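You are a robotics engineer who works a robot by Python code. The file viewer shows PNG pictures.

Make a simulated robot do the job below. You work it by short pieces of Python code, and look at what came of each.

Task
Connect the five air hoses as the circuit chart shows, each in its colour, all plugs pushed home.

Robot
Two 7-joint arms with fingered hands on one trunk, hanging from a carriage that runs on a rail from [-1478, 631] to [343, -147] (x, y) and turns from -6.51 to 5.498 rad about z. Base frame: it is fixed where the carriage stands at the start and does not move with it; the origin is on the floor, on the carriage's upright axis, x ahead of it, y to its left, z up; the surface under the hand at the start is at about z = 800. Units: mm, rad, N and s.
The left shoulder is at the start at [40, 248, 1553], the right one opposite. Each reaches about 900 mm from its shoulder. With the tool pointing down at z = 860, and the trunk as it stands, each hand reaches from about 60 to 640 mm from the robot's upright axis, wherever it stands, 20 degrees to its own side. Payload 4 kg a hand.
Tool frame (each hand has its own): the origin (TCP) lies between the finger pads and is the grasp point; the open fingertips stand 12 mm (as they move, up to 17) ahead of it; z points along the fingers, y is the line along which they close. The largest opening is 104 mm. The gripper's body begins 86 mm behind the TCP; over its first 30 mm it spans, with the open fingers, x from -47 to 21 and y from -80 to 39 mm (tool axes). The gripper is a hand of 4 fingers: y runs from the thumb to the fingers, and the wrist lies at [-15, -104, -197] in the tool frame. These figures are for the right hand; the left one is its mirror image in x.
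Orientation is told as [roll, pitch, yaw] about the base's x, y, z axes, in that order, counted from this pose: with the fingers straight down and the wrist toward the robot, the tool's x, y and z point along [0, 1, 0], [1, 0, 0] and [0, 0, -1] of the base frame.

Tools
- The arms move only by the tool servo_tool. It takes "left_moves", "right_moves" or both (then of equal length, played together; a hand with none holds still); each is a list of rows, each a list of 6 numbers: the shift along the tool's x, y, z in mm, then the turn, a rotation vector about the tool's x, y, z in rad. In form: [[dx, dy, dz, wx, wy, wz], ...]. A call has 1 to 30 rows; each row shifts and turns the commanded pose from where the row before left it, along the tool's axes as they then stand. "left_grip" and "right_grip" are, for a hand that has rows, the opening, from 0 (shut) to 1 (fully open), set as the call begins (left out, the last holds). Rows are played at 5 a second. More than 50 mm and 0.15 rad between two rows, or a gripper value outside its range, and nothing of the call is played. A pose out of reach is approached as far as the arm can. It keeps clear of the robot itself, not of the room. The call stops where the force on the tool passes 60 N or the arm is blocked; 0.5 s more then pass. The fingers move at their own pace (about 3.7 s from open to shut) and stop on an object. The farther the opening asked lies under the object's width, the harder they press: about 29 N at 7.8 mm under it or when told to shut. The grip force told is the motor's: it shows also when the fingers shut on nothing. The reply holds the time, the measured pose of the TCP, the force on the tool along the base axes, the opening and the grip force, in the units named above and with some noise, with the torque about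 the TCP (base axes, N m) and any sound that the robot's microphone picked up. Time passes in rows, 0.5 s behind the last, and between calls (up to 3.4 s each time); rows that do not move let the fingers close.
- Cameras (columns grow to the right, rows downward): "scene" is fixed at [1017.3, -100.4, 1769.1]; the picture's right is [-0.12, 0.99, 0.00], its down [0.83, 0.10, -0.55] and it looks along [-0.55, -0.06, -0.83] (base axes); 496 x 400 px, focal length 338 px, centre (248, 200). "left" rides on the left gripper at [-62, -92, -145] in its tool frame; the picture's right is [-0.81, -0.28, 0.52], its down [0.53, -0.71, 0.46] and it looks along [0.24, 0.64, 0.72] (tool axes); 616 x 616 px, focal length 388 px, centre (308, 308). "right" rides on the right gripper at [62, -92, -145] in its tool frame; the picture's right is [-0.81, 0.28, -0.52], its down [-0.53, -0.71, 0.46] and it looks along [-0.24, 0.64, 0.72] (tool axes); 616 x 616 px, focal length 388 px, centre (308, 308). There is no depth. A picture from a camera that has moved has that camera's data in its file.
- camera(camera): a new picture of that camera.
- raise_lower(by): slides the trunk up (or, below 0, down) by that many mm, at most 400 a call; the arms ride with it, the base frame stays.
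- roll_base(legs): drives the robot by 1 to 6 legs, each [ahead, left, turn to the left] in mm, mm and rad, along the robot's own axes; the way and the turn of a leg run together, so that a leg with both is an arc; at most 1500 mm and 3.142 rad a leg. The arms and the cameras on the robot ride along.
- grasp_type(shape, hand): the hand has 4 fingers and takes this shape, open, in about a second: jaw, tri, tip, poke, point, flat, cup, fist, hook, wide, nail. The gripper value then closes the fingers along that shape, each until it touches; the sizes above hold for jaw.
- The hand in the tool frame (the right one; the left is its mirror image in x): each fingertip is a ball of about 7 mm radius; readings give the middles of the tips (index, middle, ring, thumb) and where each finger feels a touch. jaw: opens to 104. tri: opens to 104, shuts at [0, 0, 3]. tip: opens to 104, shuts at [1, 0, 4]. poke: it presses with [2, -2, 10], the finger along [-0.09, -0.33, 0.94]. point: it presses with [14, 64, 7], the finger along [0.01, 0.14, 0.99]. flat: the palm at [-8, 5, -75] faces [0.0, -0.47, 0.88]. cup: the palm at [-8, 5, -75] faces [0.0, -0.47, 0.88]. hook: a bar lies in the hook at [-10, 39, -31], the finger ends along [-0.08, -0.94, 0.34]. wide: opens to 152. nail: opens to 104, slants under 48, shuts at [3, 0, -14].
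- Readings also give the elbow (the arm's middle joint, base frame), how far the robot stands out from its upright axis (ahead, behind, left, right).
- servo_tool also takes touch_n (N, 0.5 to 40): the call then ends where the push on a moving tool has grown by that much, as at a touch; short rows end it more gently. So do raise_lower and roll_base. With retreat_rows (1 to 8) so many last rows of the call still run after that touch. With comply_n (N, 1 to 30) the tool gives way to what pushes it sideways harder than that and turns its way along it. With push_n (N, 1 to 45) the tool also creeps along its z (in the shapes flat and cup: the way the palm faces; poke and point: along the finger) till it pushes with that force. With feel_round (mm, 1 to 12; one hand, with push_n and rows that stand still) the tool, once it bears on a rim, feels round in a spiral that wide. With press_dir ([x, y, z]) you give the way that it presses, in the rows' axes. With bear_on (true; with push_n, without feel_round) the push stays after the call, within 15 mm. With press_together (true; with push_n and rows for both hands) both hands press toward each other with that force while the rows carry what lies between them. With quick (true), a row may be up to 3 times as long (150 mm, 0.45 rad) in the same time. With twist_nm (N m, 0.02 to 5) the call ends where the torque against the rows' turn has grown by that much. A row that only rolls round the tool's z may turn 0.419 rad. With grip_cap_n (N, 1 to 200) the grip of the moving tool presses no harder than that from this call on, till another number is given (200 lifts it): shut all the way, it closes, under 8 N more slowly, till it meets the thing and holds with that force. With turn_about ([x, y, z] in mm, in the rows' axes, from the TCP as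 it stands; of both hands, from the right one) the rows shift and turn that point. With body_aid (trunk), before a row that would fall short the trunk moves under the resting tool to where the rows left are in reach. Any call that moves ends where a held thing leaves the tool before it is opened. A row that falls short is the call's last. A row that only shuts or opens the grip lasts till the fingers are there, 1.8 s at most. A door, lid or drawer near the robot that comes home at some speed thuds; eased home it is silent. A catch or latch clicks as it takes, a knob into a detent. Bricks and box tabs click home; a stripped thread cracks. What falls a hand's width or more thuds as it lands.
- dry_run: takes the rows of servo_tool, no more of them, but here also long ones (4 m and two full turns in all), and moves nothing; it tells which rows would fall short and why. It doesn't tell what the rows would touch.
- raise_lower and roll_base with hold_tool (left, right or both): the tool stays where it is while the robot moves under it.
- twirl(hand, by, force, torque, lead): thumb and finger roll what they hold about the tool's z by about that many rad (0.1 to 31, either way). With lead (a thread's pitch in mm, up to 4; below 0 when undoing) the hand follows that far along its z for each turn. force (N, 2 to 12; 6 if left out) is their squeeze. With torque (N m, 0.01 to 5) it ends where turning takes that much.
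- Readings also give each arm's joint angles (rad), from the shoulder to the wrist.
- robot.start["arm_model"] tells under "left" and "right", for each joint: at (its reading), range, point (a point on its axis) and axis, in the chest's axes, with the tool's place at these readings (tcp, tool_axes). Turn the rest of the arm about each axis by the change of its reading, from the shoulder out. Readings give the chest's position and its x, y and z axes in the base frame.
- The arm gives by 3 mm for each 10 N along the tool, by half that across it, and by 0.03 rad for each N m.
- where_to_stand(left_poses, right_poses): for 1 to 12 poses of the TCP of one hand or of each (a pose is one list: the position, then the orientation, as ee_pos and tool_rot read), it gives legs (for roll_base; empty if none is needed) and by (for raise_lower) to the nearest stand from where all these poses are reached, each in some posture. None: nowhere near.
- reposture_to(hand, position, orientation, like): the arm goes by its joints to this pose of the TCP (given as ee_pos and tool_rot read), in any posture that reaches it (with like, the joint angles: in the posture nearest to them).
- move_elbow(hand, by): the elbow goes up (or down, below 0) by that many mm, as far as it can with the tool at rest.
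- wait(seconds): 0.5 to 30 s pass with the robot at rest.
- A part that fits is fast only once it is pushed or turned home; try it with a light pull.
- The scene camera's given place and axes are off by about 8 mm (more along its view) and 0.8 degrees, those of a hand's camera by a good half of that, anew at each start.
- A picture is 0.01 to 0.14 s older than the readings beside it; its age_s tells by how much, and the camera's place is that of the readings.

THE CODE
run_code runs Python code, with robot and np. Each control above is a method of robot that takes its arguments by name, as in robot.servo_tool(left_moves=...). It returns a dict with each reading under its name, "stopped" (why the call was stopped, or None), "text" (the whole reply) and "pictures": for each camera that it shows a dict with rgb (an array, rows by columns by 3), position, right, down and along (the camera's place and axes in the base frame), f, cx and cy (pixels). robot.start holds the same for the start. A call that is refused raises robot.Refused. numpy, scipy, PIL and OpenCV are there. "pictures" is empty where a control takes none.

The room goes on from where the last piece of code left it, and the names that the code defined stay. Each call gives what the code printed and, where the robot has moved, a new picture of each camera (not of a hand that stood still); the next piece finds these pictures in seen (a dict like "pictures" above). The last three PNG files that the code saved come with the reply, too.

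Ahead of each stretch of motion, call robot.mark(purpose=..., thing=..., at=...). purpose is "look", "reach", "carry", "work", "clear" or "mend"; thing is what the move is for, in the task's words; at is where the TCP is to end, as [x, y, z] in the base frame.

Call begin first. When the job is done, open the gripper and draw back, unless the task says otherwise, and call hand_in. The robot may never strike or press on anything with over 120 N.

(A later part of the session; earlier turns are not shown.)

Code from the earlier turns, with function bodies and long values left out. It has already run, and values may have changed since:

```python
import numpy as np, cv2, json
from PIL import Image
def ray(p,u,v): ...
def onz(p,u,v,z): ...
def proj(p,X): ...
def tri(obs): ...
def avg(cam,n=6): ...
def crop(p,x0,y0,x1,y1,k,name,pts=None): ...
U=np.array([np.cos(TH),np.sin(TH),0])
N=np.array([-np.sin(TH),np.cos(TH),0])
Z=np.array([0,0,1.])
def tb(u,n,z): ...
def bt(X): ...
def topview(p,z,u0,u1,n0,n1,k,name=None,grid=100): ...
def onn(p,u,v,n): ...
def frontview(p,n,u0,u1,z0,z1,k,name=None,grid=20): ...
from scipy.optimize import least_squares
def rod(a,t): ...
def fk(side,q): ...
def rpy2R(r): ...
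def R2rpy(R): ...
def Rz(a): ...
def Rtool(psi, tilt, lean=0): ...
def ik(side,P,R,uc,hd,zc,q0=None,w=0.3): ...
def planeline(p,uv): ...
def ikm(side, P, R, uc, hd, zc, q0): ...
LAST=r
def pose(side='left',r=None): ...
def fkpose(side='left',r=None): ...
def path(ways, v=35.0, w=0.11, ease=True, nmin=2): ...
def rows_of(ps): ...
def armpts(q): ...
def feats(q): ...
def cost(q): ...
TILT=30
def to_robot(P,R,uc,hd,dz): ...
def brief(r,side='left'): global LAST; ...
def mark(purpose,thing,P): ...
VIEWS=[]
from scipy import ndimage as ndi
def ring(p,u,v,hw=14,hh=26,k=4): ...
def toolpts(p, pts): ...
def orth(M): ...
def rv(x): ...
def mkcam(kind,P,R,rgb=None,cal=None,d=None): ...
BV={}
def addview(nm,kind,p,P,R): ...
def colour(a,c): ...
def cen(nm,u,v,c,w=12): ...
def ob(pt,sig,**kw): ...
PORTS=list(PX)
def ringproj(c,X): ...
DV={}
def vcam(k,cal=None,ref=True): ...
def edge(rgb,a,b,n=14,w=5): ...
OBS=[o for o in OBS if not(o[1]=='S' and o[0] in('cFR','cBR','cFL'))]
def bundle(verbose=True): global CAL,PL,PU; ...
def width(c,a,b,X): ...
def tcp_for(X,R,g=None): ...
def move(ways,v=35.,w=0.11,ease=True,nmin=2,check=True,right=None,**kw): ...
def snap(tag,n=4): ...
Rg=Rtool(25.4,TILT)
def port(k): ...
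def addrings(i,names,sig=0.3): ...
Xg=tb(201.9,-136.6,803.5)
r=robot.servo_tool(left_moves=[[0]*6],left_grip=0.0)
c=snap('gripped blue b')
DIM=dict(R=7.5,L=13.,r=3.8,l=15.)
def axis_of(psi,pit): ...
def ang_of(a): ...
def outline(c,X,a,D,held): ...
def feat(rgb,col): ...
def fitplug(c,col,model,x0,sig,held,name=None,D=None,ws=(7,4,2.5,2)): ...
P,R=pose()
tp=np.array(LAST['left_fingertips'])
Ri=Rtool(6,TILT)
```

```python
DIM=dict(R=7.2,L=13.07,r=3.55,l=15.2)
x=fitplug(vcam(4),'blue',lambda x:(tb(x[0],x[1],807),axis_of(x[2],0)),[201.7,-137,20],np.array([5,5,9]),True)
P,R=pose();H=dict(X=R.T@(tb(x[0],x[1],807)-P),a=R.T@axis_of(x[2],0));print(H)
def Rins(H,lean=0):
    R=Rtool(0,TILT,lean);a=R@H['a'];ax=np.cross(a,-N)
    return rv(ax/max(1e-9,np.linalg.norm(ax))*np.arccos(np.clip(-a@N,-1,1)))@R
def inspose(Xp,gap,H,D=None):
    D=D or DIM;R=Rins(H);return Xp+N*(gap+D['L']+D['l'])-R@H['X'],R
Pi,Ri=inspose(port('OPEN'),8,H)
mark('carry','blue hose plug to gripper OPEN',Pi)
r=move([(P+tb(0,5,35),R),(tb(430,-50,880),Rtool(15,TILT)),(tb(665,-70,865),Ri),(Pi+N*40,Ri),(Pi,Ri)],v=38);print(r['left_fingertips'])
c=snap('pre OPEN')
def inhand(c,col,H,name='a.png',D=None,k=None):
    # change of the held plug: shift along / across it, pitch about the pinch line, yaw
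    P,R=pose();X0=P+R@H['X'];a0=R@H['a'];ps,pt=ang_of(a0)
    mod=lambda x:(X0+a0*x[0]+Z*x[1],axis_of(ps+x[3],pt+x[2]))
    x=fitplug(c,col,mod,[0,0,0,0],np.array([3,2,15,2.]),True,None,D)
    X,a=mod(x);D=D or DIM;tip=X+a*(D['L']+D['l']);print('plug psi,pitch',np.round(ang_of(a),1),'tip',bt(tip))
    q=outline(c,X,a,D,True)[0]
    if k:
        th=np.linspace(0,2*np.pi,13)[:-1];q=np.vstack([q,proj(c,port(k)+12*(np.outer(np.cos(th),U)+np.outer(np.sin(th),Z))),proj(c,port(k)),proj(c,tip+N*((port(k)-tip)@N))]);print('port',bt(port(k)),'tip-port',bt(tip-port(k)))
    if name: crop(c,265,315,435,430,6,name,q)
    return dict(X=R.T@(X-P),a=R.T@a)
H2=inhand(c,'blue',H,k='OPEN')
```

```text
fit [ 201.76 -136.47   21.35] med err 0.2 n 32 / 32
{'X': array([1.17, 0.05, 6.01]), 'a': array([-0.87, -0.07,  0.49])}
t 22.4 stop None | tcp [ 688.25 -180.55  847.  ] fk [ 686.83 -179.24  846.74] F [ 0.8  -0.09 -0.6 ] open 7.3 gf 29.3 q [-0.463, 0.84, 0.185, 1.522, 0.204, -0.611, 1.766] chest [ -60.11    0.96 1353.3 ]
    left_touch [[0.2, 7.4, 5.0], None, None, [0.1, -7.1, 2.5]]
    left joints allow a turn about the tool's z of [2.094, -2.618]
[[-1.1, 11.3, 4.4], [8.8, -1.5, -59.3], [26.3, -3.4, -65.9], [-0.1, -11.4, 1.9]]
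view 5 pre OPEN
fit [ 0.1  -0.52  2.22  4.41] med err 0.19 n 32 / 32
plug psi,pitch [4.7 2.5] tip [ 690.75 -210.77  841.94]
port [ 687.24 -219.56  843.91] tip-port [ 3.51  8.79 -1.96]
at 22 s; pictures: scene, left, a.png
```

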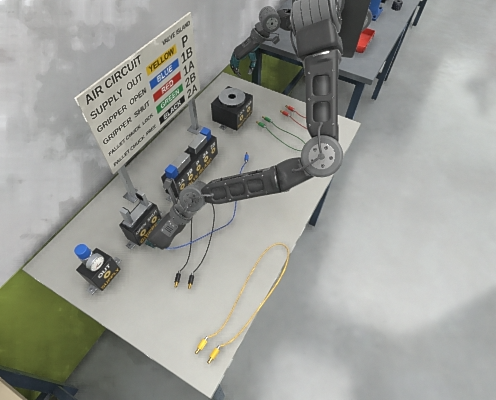

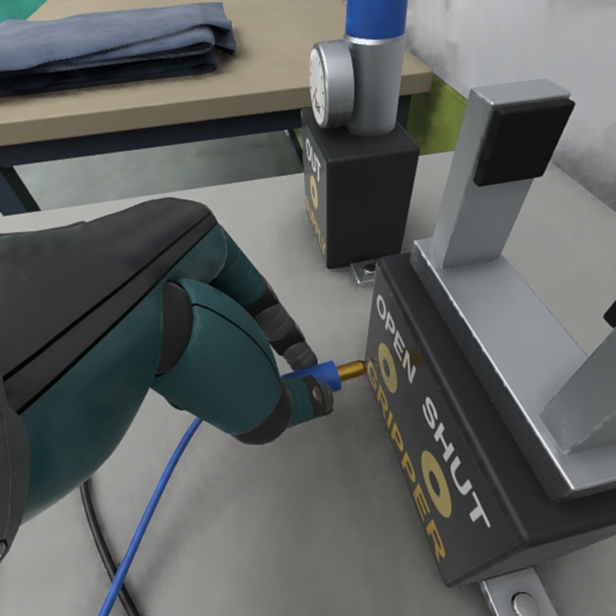

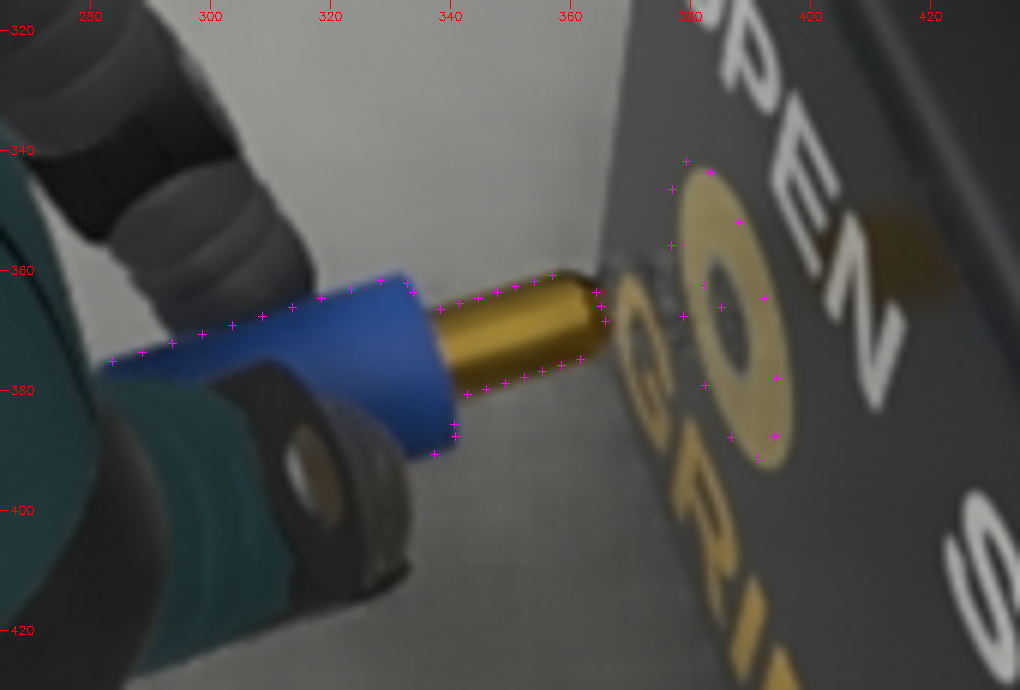

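```python
def addrings(i,names,sig=0.3):
    c=vcam(i)
    for k in names:
        if (port(k)-c['position'])@c['along']<50: continue
        uv=ringproj(c,port(k))
        if not(27<uv[0]<589 and 47<uv[1]<569): continue
        o=ring(c,*uv,hw=26,hh=46)
        if o is not None and o[2]>0.98 and o[1][0]>2 and np.linalg.norm(o[0]-uv)<9:
            OBS.append((k,i,o[0],sig));print(k,o[0],o[0]-uv,o[1])
addrings(5,PORTS);bundle(False);print(DV[5])
def rpose(i=None):
    i=len(VIEWS)-1 if i is None else i;d=DV.get(i,np.zeros(6));return BV[i]['P']+d[:3],rv(d[3:]/1000)@BV[i]['R']
def inhand(col,H,name='a.png',D=None,k=None,sig=(3,2,10,6.)):
    i=len(VIEWS)-1;c=vcam(i);P,R=rpose(i);X0=P+R@H['X'];a0=R@H['a'];ps,pt=ang_of(a0)
    mod=lambda x:(X0+a0*x[0]+Z*x[1],axis_of(ps+x[3],pt+x[2]))
    x=fitplug(c,col,mod,[0,0,0,0],np.array(sig),True,None,D)
    X,a=mod(x);D=D or DIM;tip=X+a*(D['L']+D['l']);print('plug psi,pitch',np.round(ang_of(a),1),'tip',bt(tip))
    q=outline(c,X,a,D,True)[0]
    if k:
        th=np.linspace(0,2*np.pi,13)[:-1];q=np.vstack([q,proj(c,port(k)+12.5*(np.outer(np.cos(th),U)+np.outer(np.sin(th),Z))),proj(c,port(k)),proj(c,tip+N*((port(k)-tip)@N))]);print('port',bt(port(k)),'tip-port',bt(tip-port(k)))
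    if name: crop(c,265,315,435,430,5,name,q)
    return dict(X=R.T@(X-P),a=R.T@a)
H2=inhand('blue',H,k='OPEN');print(H2)
S5,_=avg('scene');cs=mkcam('scene',np.zeros(3),np.eye(3),S5['rgb']);P,R=rpose()
crop(cs,130,215,180,260,16,'b.png',proj(cs,[port('OPEN'),P+R@(H2['X']+28*H2['a']),P+R@(H2['X']-23*H2['a'])]))
topview(cs,805,-150,950,-260,220,1.3,'c.png',50)
```

```text
OUT [314.07 191.98] [1.06 1.58] [ 3.31 16.92]
OPEN [387.7  368.06] [1.99 1.53] [ 7.39 25.84]
SHUT [436.41 484.27] [3.05 2.42] [10.12 35.43]
chi2 82.7 128 cal {'left': array([ 1.42, -2.32, -1.03,  4.73,  8.31,  1.36]), 'right': array([  3.2 ,  -6.57,   0.19, -10.55,  -3.18,   0.61]), 'scene': array([ 2.84, -5.9 , -4.04, 23.36, 15.56, -4.19])} sd left [0.52 0.64 0.87 1.22 1.52 1.32]
plane [-220.02    0.59  844.03  799.55] [0.47 0.86 0.75 0.48]
{'OUT': 844.8, 'OPEN': 686.4, 'SHUT': 632.1, 'A1': 479.7, 'B1': 431.9, 'P': 383.8, 'A2': 335.6, 'B2': 287.6, 'LOCK': 80.8, 'FREE': 25.5}
res ('cBR', 0) [-2.33 -0.22]
res ('cBR', 1) [ 2.48 -0.96]
[ 0.37  0.2   0.18 -0.28 -0.55 -0.81]
fit [ 0.07 -0.54  1.9   4.45] med err 0.18 n 32 / 32
plug psi,pitch [4.7 2.2] tip [ 691.01 -210.42  841.94]
port [ 686.36 -219.85  844.03] tip-port [ 4.64  9.43 -2.09]
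{'X': array([1.39, 0.05, 6.51]), 'a': array([-0.88,  0.01,  0.47])}
at 22 s; pictures: a.png, b.png, c.png
```

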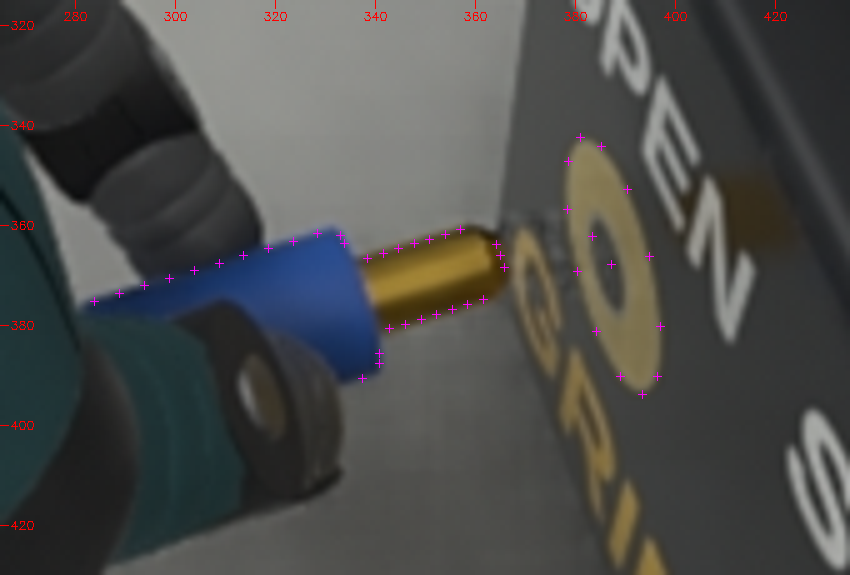

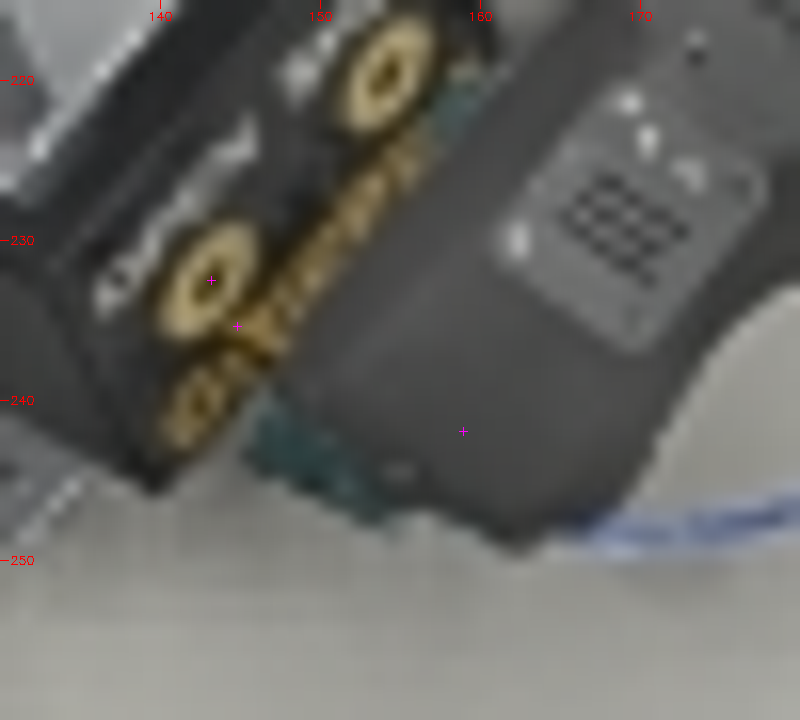

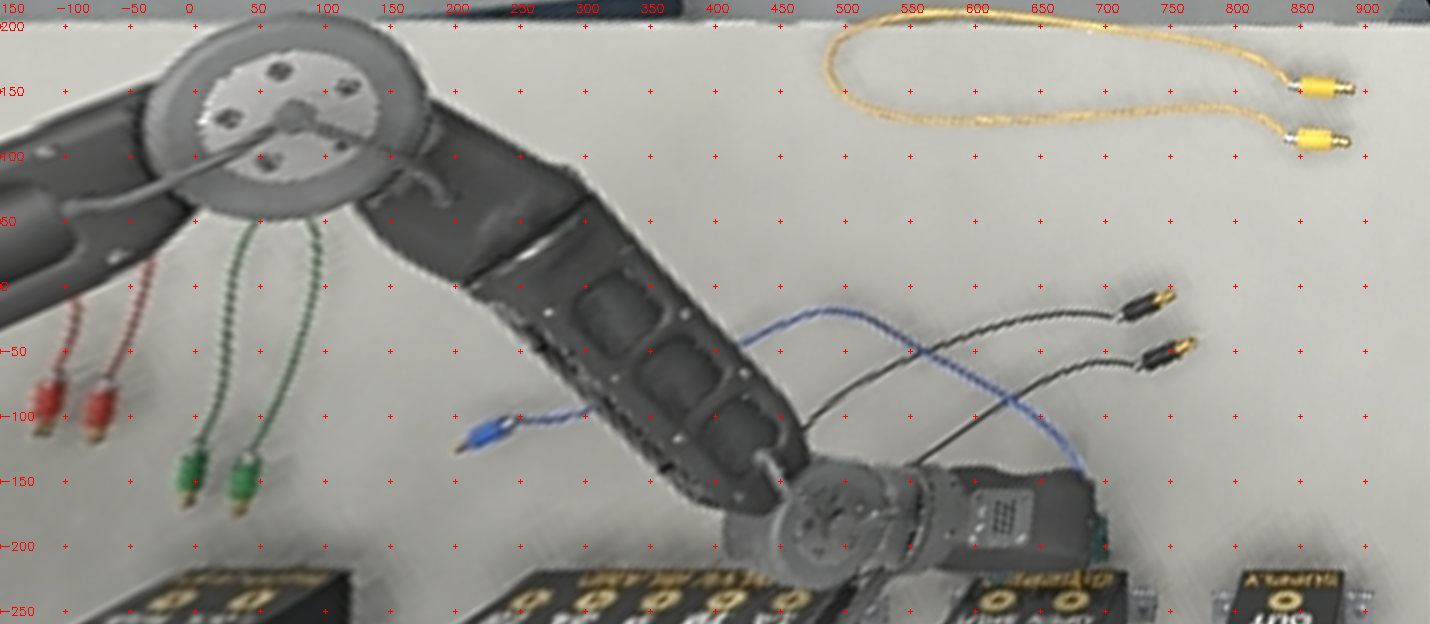

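```python
def unref(P,R,i=None):
    i=len(VIEWS)-1 if i is None else i;d=DV.get(i,np.zeros(6));return P-d[:3],rv(d[3:]/1000).T@R
def depth(H,k,D=None):
    D=D or DIM;P,R=pose();d=DV.get(IV,np.zeros(6));tip=P+d[:3]+R@(H['X']+H['a']*(D['L']+D['l']));return bt(tip-port(k))
IV=len(VIEWS)-1
w1=unref(*inspose(port('OPEN'),4,H2));w2=unref(*inspose(port('OPEN'),-15,H2))
mark('work','blue hose plug into gripper OPEN',w2[0])
r=move([w1,w2],v=3,w=0.035,touch_n=6)
print(depth(H2,'OPEN'),r['left_wrist_torque'])
c=snap('in OPEN');crop(c,265,315,435,430,5,'a.png')
```

```text
t 25.3 stop stopped in row 11 (left hand): the force on the tool changed by as much as was asked; the commanded pose now lies on the row's line, as far along as the tool got | tcp [ 685.97 -198.38  850.2 ] fk [ 684.89 -198.43  850.55] F [1.55 2.73 0.5 ] open 6.9 gf 29.8 q [-0.41, 0.895, 0.117, 1.506, 0.262, -0.614, 1.693] chest [ -59.86    1.4  1353.2 ]
    left_touch [[-0.3, 6.7, 4.8], None, None, [-0.2, -7.2, 3.2]]
    left joints allow a turn about the tool's z of [2.094, -2.443]
    stopped in row 11 (left hand) the force on the tool changed by as much as was asked; the commanded pose now lies on the row's line, as far along as the tool got
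[-0.13 -8.26 -0.13] [-0.05, 0.01, 0.05]
view 6 in OPEN
at 25 s; pictures: scene, left, a.png
```

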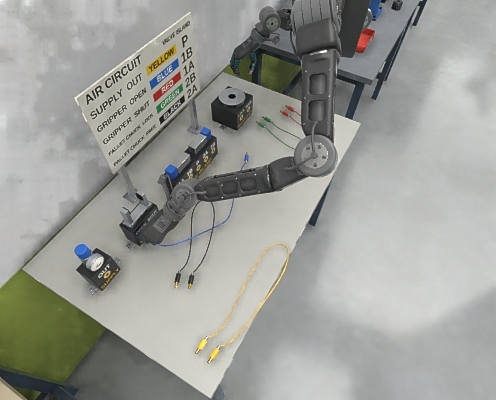

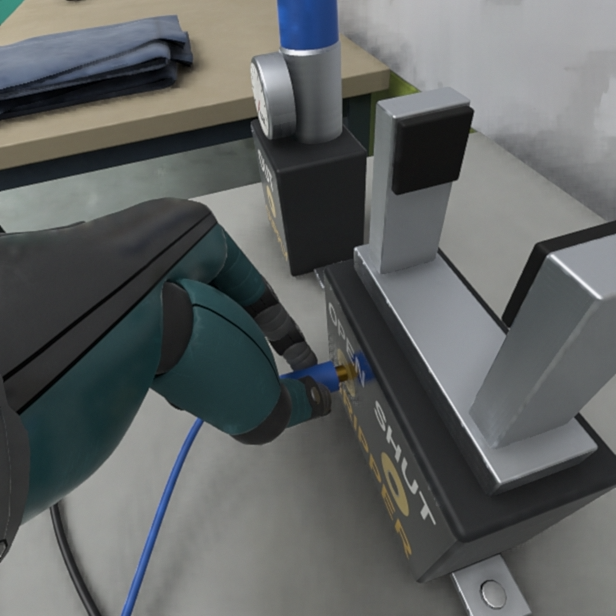

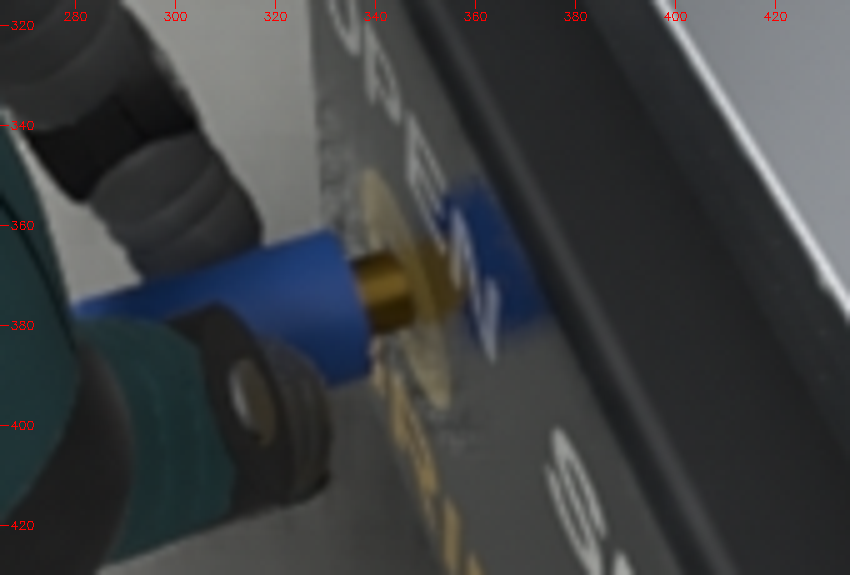

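```python
def shift(d,n,zeros=0,**kw):
    P,R=pose();row=[float(x) for x in R.T@np.asarray(d)/n]+[0,0,0]
    r=robot.servo_tool(left_moves=[row]*n+[[0]*6]*zeros,**kw);brief(r);return r
mark('work','blue hose plug into gripper OPEN',pose()[0]-N*7)
r=shift(-N*13.5+U*0.4,9,touch_n=20)
print(depth(H2,'OPEN'),r['left_fingertips'])
c=snap('home OPEN');crop(c,265,315,435,430,5,'a.png')
```

```text
t 27.6 stop None | tcp [ 685.24 -203.8   852.3 ] fk [ 685.86 -205.15  850.96] F [-1.15 15.93  6.9 ] open 7.3 gf 28.6 q [-0.374, 0.892, 0.098, 1.499, 0.262, -0.641, 1.684] chest [ -59.43    1.15 1353.  ]
    left_touch [[0.3, 6.8, 4.6], None, None, [3.6, -5.9, 2.7]]
    left joints allow a turn about the tool's z of [2.094, -2.269]
[ -0.61 -13.62   1.67] [[-0.7, 10.5, 4.2], [8.8, -1.5, -59.3], [26.3, -3.4, -65.9], [4.7, -10.9, 2.3]]
view 7 home OPEN
at 28 s; pictures: scene, left, a.png
```

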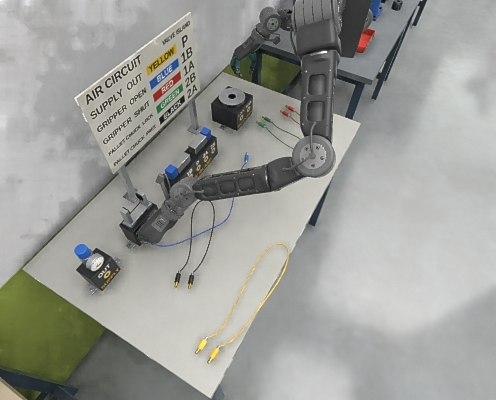

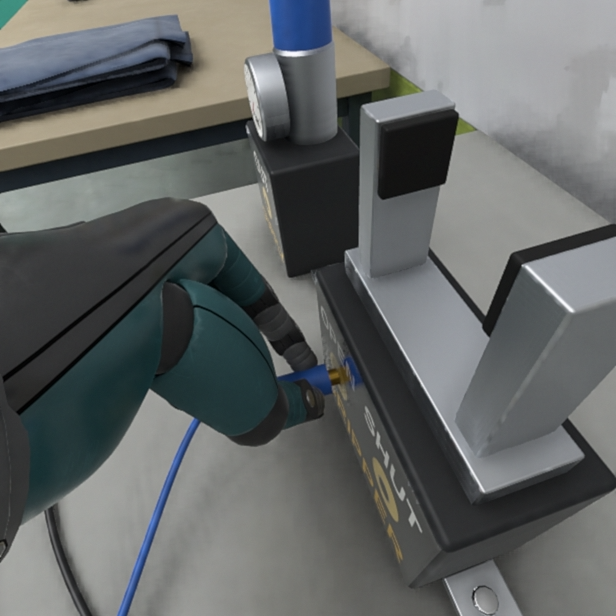

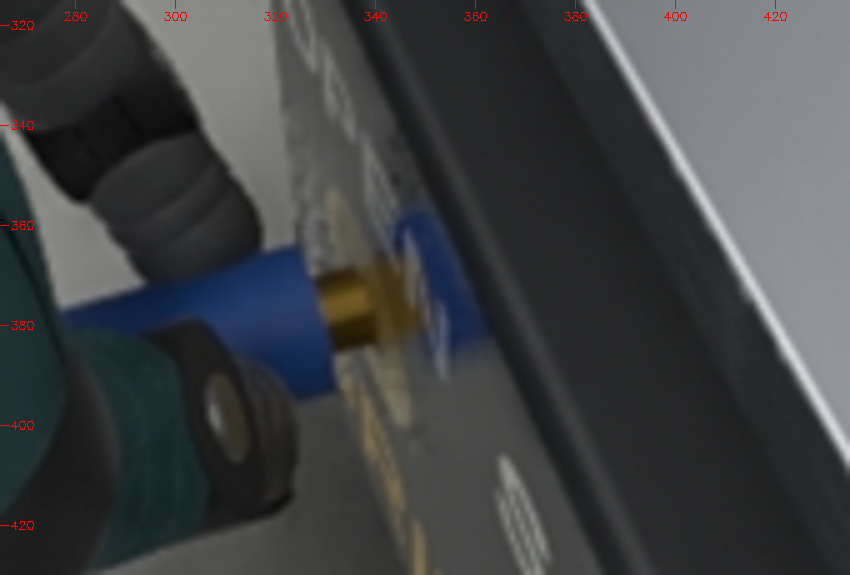

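```python
print(r['text'][:900]);print(bt(r['left_wrist_torque']))
for i in (6,7):
    c=vcam(i);Xp=port('OPEN')
    print(proj(c,[Xp+N*t for t in (0,2,4,6,8)]).round(1).tolist())
    print(ang_of(BV[i]['R']@H2['a']))
a=np.hstack([crop(vcam(i),300,345,370,405,10,None) for i in (6,7)]);Image.fromarray(a).save('a.png')
```

```text
t: 27.6
left_ee_pos: [550.1, -456.6, 852.3]
left_tool_rot: [-0.472, -0.004, -0.407]
left_contact_force: [5.2, 15.1, 6.9]
left_wrist_torque: [0.07, 0.0, 0.1]
left_opening: 7.3
left_grasp_force: 28.6
left_shape: tip
left_fingertips: [[-0.7, 10.5, 4.2], [8.8, -1.5, -59.3], [26.3, -3.4, -65.9], [4.7, -10.9, 2.3]]
left_touch: [[0.3, 6.8, 4.6], -, -, [3.6, -5.9, 2.7]]
left_joint angles: [-0.374, 0.892, 0.098, 1.499, 0.262, -0.641, 1.684]
left_elbow: [447.1, -1.8, 1155.2]
right_ee_pos: [-211.2, -246.0, 908.2]
right_tool_rot: [0.001, 0.003, -1.129]
right_contact_force: [-1.7, 0.1, -0.3]
right_wrist_torque: [-0.01, 0.04, -0.01]
right_opening: 31.9
right_grasp_force: 0.1
right_shape: jaw
right_fingertips: [[6.2, 22.5, 3.5], [-11.0, 23.5, 3.7], [-27.8, 23.0, 0.1], [-0.2, -24.6, 3.9]]
right_joint angles: [-0.67, 0.293, -0.248, 2.424, 0.145, -1.065, -0.129]
right_elbow: [-382.1, 173.4, 1090.7]
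left j
[0.06 0.03 0.1 ]
[[348.4, 370.3], [344.5, 371.5], [340.7, 372.7], [336.8, 373.9], [332.9, 375.1]]
(np.float64(-0.10330885742139446), np.float64(-0.1279229025308599))
[[337.7, 374.6], [333.9, 375.8], [330.0, 377.0], [326.1, 378.2], [322.2, 379.4]]
(np.float64(0.35751626391434377), np.float64(-0.7003059647404059))
at 28 s; pictures: a.png
```

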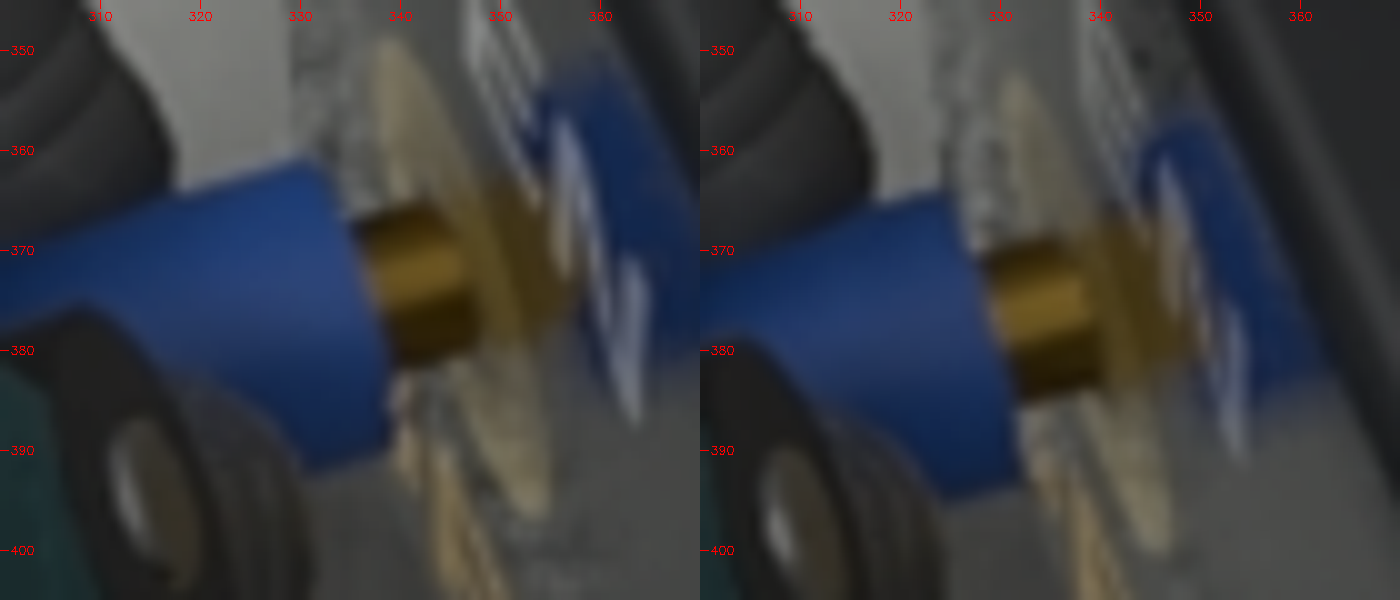

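```python
def wr(k):
    P,R=pose();F=bt(LAST.get('left_mean force',LAST['left_contact_force']));M=bt(LAST['left_wrist_torque']);rr=bt(port(k)-N*5-P)/1000
    print('F',F,'M at hole (Nmm)',(1000*(M-np.cross(rr,F))).round(),'tips',LAST['left_fingertips'][0],LAST['left_fingertips'][3])
r=shift(tb(-1.5,-3,2.2),3,3,touch_n=12);wr('OPEN');print(depth(H2,'OPEN'))
c=snap('home OPEN 2');crop(c,280,340,380,420,7,'a.png')
```

```text
t 29.3 stop None | tcp [ 686.52 -210.11  857.9 ] fk [ 687.41 -211.9   858.72] F [ 1.46 11.61 10.1 ] open 9.2 gf 5.2 q [-0.367, 0.894, 0.099, 1.51, 0.258, -0.649, 1.684] chest [ -58.18    1.03 1353.7 ]
    left_mean force [5.08, 10.9, 12.09]
    left_touch [[-1.1, 5.3, 9.0], None, None, [3.0, -3.4, 5.0]]
    right_mean force [-0.15, -0.04, -0.04]
    left joints allow a turn about the tool's z of [2.094, -2.443]
F [ 0.39 12.02 12.09] M at hole (Nmm) [ 63. -40.  16.] tips [-2.4, 5.3, 1.9] [0.5, -7.8, 1.0]
[  0.67 -19.96   7.45]
view 8 home OPEN 2
at 29 s; pictures: scene, left, a.png
```

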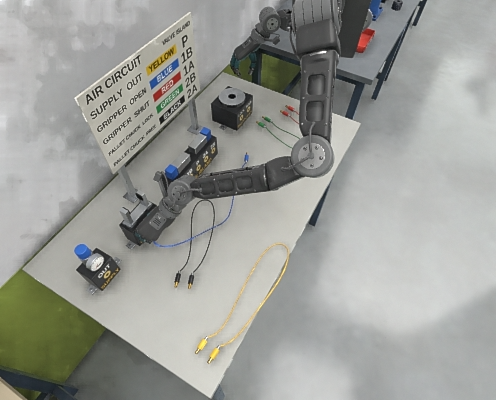

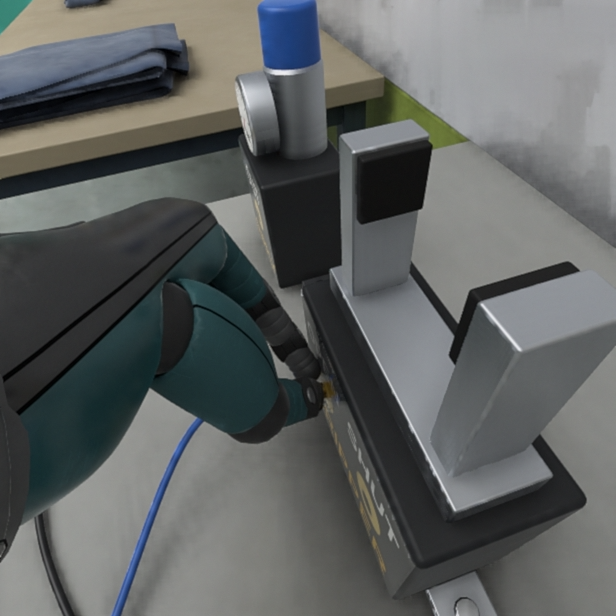

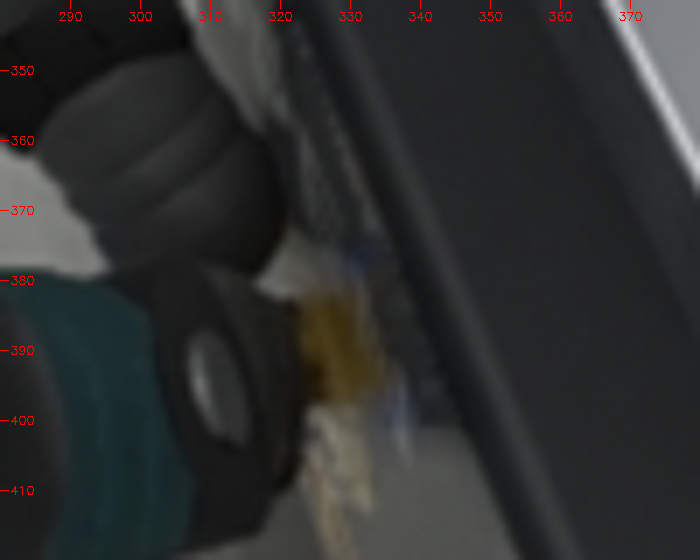

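```python
mark('mend','blue hose plug in gripper OPEN',pose()[0]+N*18)
P,R=pose()
def trow(R,u,n,z): return [float(x) for x in R.T@tb(u,n,z)]+[0,0,0]
rows=[trow(R,0.5,2,2),trow(R,0.5,1,1),trow(R,0,1,0),trow(R,0,1,0),trow(R,0,3,-1),trow(R,0,6,-2),trow(R,0,6,-3),trow(R,0,3,-2)]
r=robot.servo_tool(left_moves=rows,left_grip=0.25);brief(r);print(r['text'][-300:])
c=snap('released OPEN');crop(c,280,340,380,420,7,'a.png')
print(proj(c,[port('OPEN')+N*t for t in (0,2,4,6,8)]).round(1).tolist())
```

```text
t 31.4 stop None | tcp [ 685.8  -195.19  846.5 ] fk [ 686.02 -193.39  848.41] F [0.39 0.6  0.9 ] open 24.3 gf 0.0 q [-0.422, 0.887, 0.129, 1.499, 0.264, -0.599, 1.681] chest [ -59.81    0.77 1354.4 ]
    left joints allow a turn about the tool's z of [2.094, -2.443]
w a turn about the tool's z of: [2.094, -2.443]
trunk travel left (down, up): [-475.0, 288.0]
robot x, y, heading: [-52.5, 20.1, -1.629]
stands out: [455.0, 206.0, 696.0, 402.0]
chest position: [-54.7, 24.2, 1354.4]
chest axes: [[-0.0587, -0.9983, 0.0003], [0.9983, -0.0587, 0.0], [0.0, 0.0003, 1.0]]
view 9 released OPEN
[[354.5, 364.0], [350.6, 365.2], [346.7, 366.4], [342.8, 367.6], [338.8, 368.9]]
at 31 s; pictures: scene, left, a.png
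```

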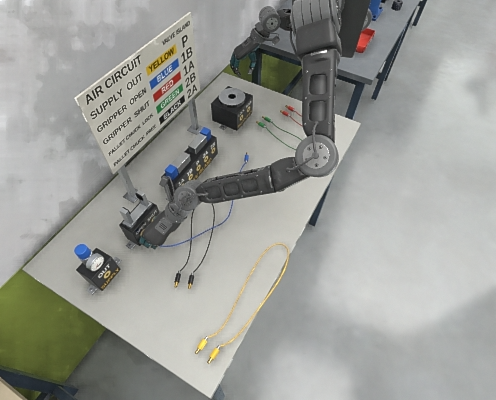

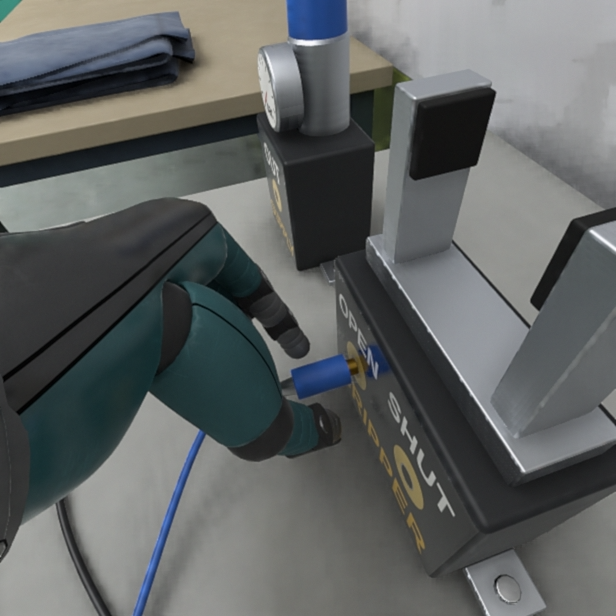

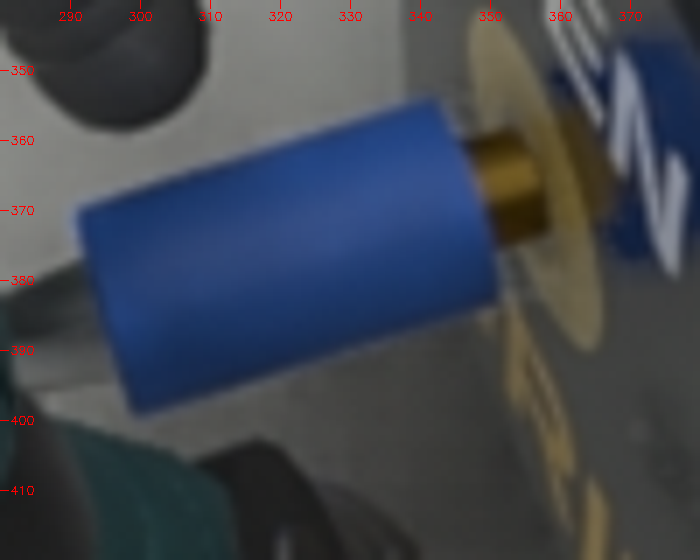

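```python
P,R=pose()
mark('work','blue hose plug in gripper OPEN',P)
r=robot.servo_tool(left_moves=[trow(R,0,0,-1),trow(R,0,0,-1)]+[[0]*6]*8,left_grip=0.0);brief(r);wr('OPEN')
c0=snap('regrip OPEN')
r=shift(N*5,5,0,touch_n=5);wr('OPEN')
c=snap('pull OPEN')
Image.fromarray(np.hstack([crop(q_,280,340,380,420,7,None) for q_ in (c0,c)])).save('a.png')
```

```text
t 33.8 stop None | tcp [ 684.23 -194.56  843.2 ] fk [ 684.55 -193.68  846.16] F [-0.32 -0.03 -0.4 ] open 9.2 gf 28.2 q [-0.417, 0.88, 0.126, 1.496, 0.257, -0.597, 1.681] chest [ -59.97    1.14 1354.4 ]
    left_mean force [0.25, 0.36, -0.03]
    left_touch [[-1.0, 8.0, 2.5], None, None, [-0.3, -5.9, 1.2]]
    right_mean force [0.01, 0.06, 0.08]
    left joints allow a turn about the tool's z of [1.92, -2.443]
F [ 0.09  0.43 -0.03] M at hole (Nmm) [ -6. -13. -14.] tips [-1.0, 10.6, 4.1] [0.0, -10.6, 2.4]
view 10 regrip OPEN
t 35.4 stop stopped in row 5 (left hand): the force on the tool changed by as much as was asked; the commanded pose now lies on the row's line, as far along as the tool got | tcp [ 683.79 -193.01  845.1 ] fk [ 684.46 -191.92  845.72] F [-0.53 -2.07 -0.2 ] open 9.1 gf 29.2 q [-0.424, 0.88, 0.131, 1.497, 0.26, -0.595, 1.677] chest [ -60.09    0.65 1354.4 ]
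    left_touch [[-0.8, 8.6, 2.5], None, None, [-1.4, -6.2, 1.5]]
    left joints allow a turn about the tool's z of [2.094, -2.443]
    stopped in row 5 (left hand) the force on the tool changed by as much as was asked; the commanded pose now lies on the row's line, as far along as the tool got
F [-0.53 -2.07 -0.2 ] M at hole (Nmm) [ 5.  3. 22.] tips [-1.0, 10.6, 4.1] [-1.0, -9.9, 1.6]
view 11 pull OPEN
at 35 s; pictures: scene, left, a.png
```

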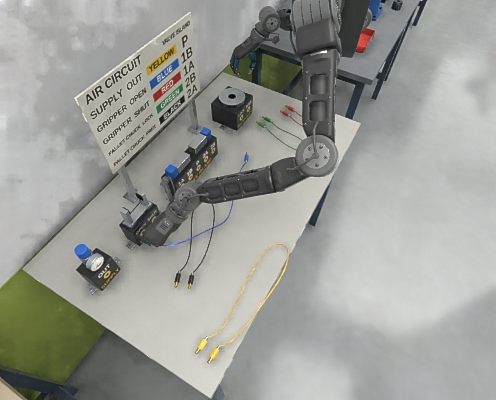

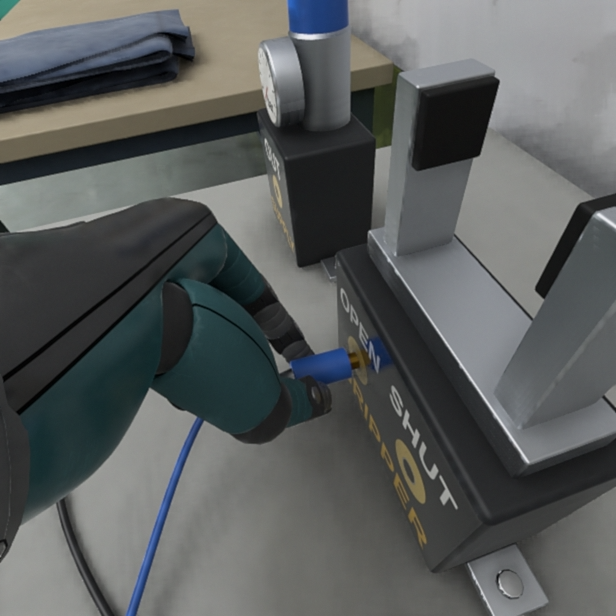

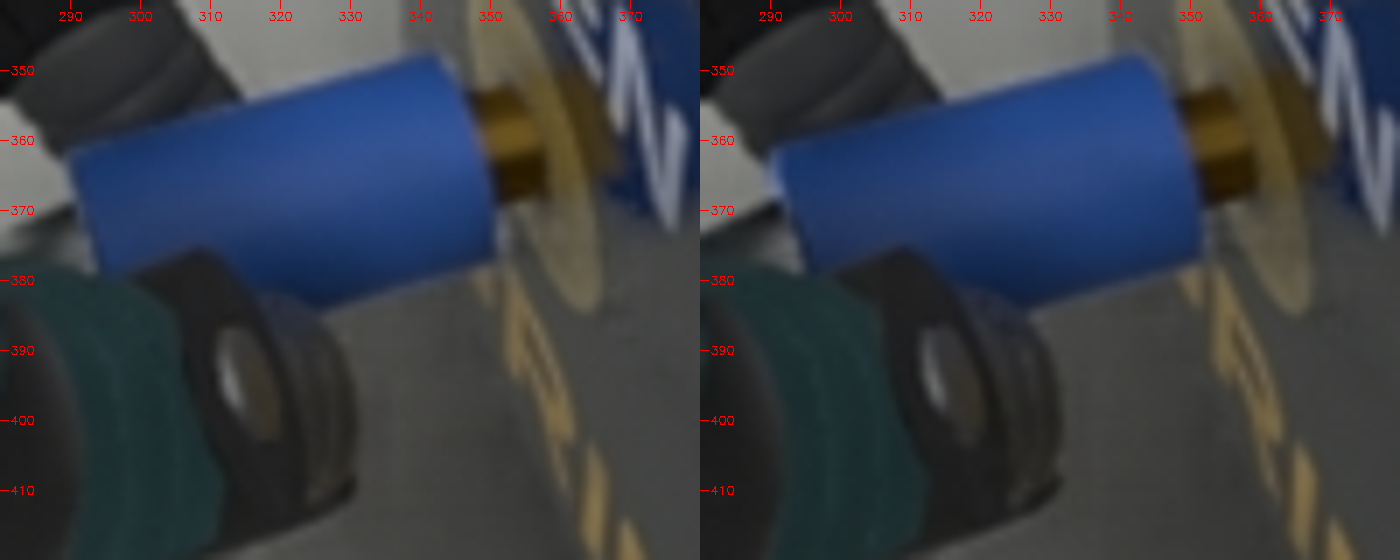

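```python
r=shift(tb(-0.8,-13,0.8),7,2,touch_n=19);wr('OPEN')
c=snap('push OPEN');crop(c,280,330,380,410,7,'a.png')
```

```text
t 37.4 stop None | tcp [ 685.23 -195.87  843.6 ] fk [ 684.7  -195.57  842.32] F [ 1.6  11.01  0.4 ] open 9.2 gf 28.6 q [-0.391, 0.871, 0.113, 1.489, 0.253, -0.621, 1.672] chest [ -59.11    1.94 1353.1 ]
    left_mean force [6.41, 10.31, -0.51]
    left_touch [[-1.4, 8.1, 2.3], None, None, [2.1, -6.2, 1.2]]
    right_mean force [-0.17, -0.28, -0.2]
    left joints allow a turn about the tool's z of [2.094, -2.443]
F [ 1.84 12.   -0.51] M at hole (Nmm) [13. -3. 23.] tips [-1.4, 11.7, 4.4] [0.7, -9.8, 2.2]
view 12 push OPEN
at 37 s; pictures: scene, left, a.png
```

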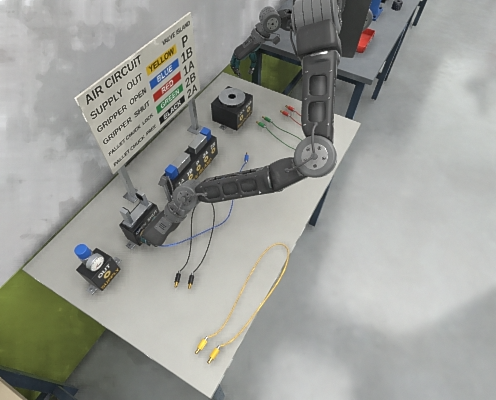

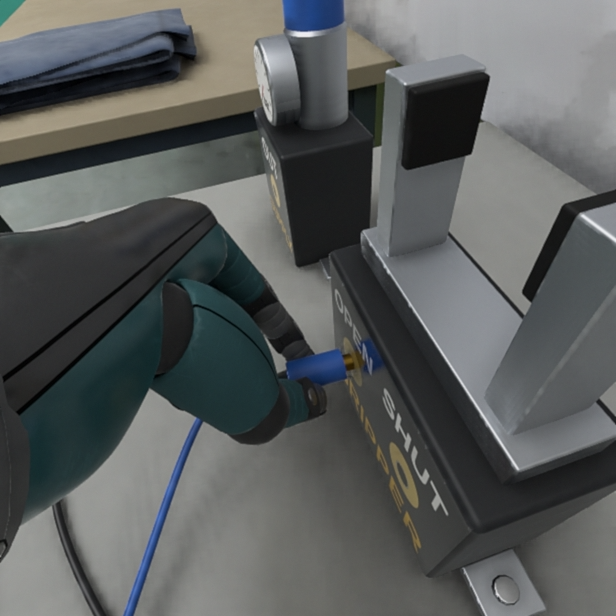

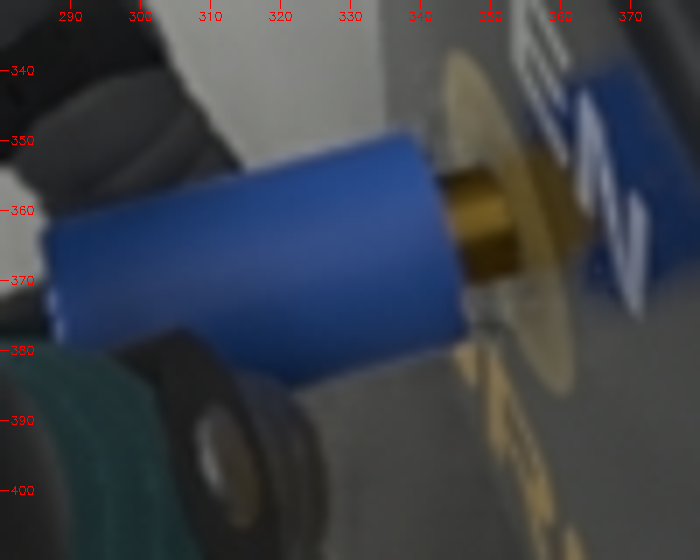

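```python
r=shift(tb(-0.8,-10,0),6,2,touch_n=14);wr('OPEN')
c=snap('push OPEN');crop(c,280,330,380,410,7,'a.png')
```

```text
t 39.2 stop None | tcp [ 684.08 -201.58  836.2 ] fk [ 682.34 -204.02  835.17] F [ 1.78 13.92 -5.8 ] open 8.0 gf 29.5 q [-0.346, 0.855, 0.086, 1.464, 0.244, -0.632, 1.663] chest [ -60.11    0.96 1352.6 ]
    left_mean force [6.62, 11.6, -5.14]
    left_touch [[-3.0, 10.0, -4.2], None, None, [0.2, -1.9, -8.3]]
    right_mean force [0.2, -0.08, 0.19]
    left joints allow a turn about the tool's z of [1.92, -2.269]
F [ 1.53 13.27 -5.14] M at hole (Nmm) [-79.  47. 124.] tips [-1.1, 7.9, 1.3] [3.1, -2.6, -0.2]
view 13 push OPEN
at 39 s; pictures: scene, left, a.png
```

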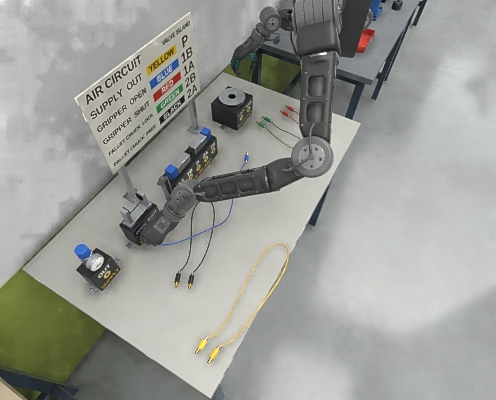

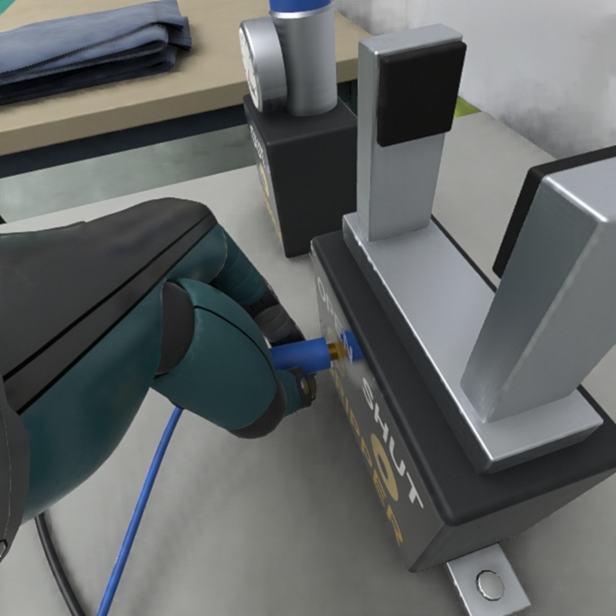

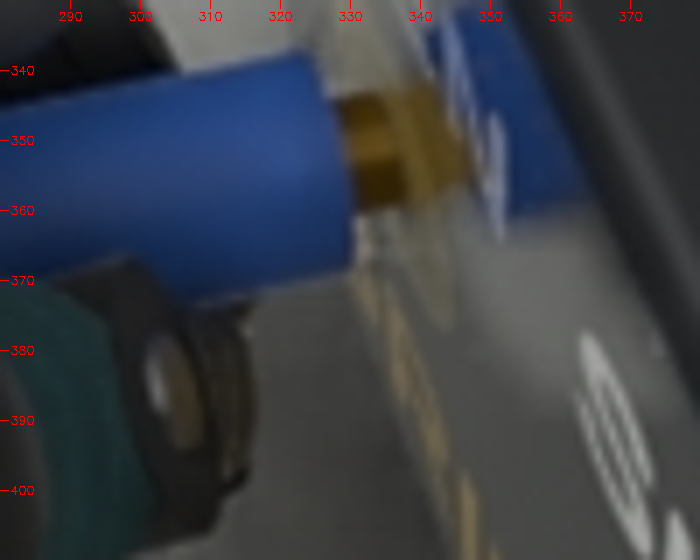

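```python
P,R=pose()
mark('work','blue hose plug in gripper OPEN',tb(685.5,-179,847))
rows=[trow(R,0,4,0),trow(R,0,4,0),trow(R,0.5,3,0),trow(R,0.5,2,0),trow(R,0.5,2,0),trow(R,0.5,4,0),trow(R,0.5,7,0.5),trow(R,0,7,0.5),trow(R,0,4,0.5)]
r=robot.servo_tool(left_moves=rows,left_grip=0.2);brief(r);print(r['left_fingertips'])
c=snap('behind OPEN')
def seat(k,col,D=None,name='a.png'):
    D=D or DIM;c=vcam(len(VIEWS)-1)
    x=fitplug(c,col,lambda x:(port(k)+tb(x[0],x[1]+D['L'],0),axis_of(x[2],0),dict(D,l=-20,r=0.1)),[0,4.5,0],np.array([4,4,6]),False,None)
    P,R=pose();tp=np.array(LAST['left_fingertips']);m=P+R@(tp[0]+tp[3])/2;print('pinch - port',bt(m-port(k)))
    crop(c,280,330,410,410,6,name,proj(c,[port(k),m]))
seat('OPEN','blue')
```

```text
t 41.6 stop None | tcp [ 687.01 -178.91  847.2 ] fk [ 687.99 -177.95  847.65] F [-0.01 -0.22  1.3 ] open 22.5 gf 0.2 q [-0.476, 0.88, 0.176, 1.511, 0.278, -0.578, 1.662] chest [ -59.32    0.65 1353.8 ]
    left joints allow a turn about the tool's z of [2.094, -2.443]
[[0.0, 18.1, 4.5], [7.7, -3.9, -46.4], [24.4, -6.8, -55.1], [-1.7, -18.5, 3.0]]
view 14 behind OPEN
fit [ 0.23  4.38 -0.85] med err 0.03 n 28 / 45
pinch - port [ 0.43 38.44  0.24]
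at 42 s; pictures: scene, right, left, a.png
```

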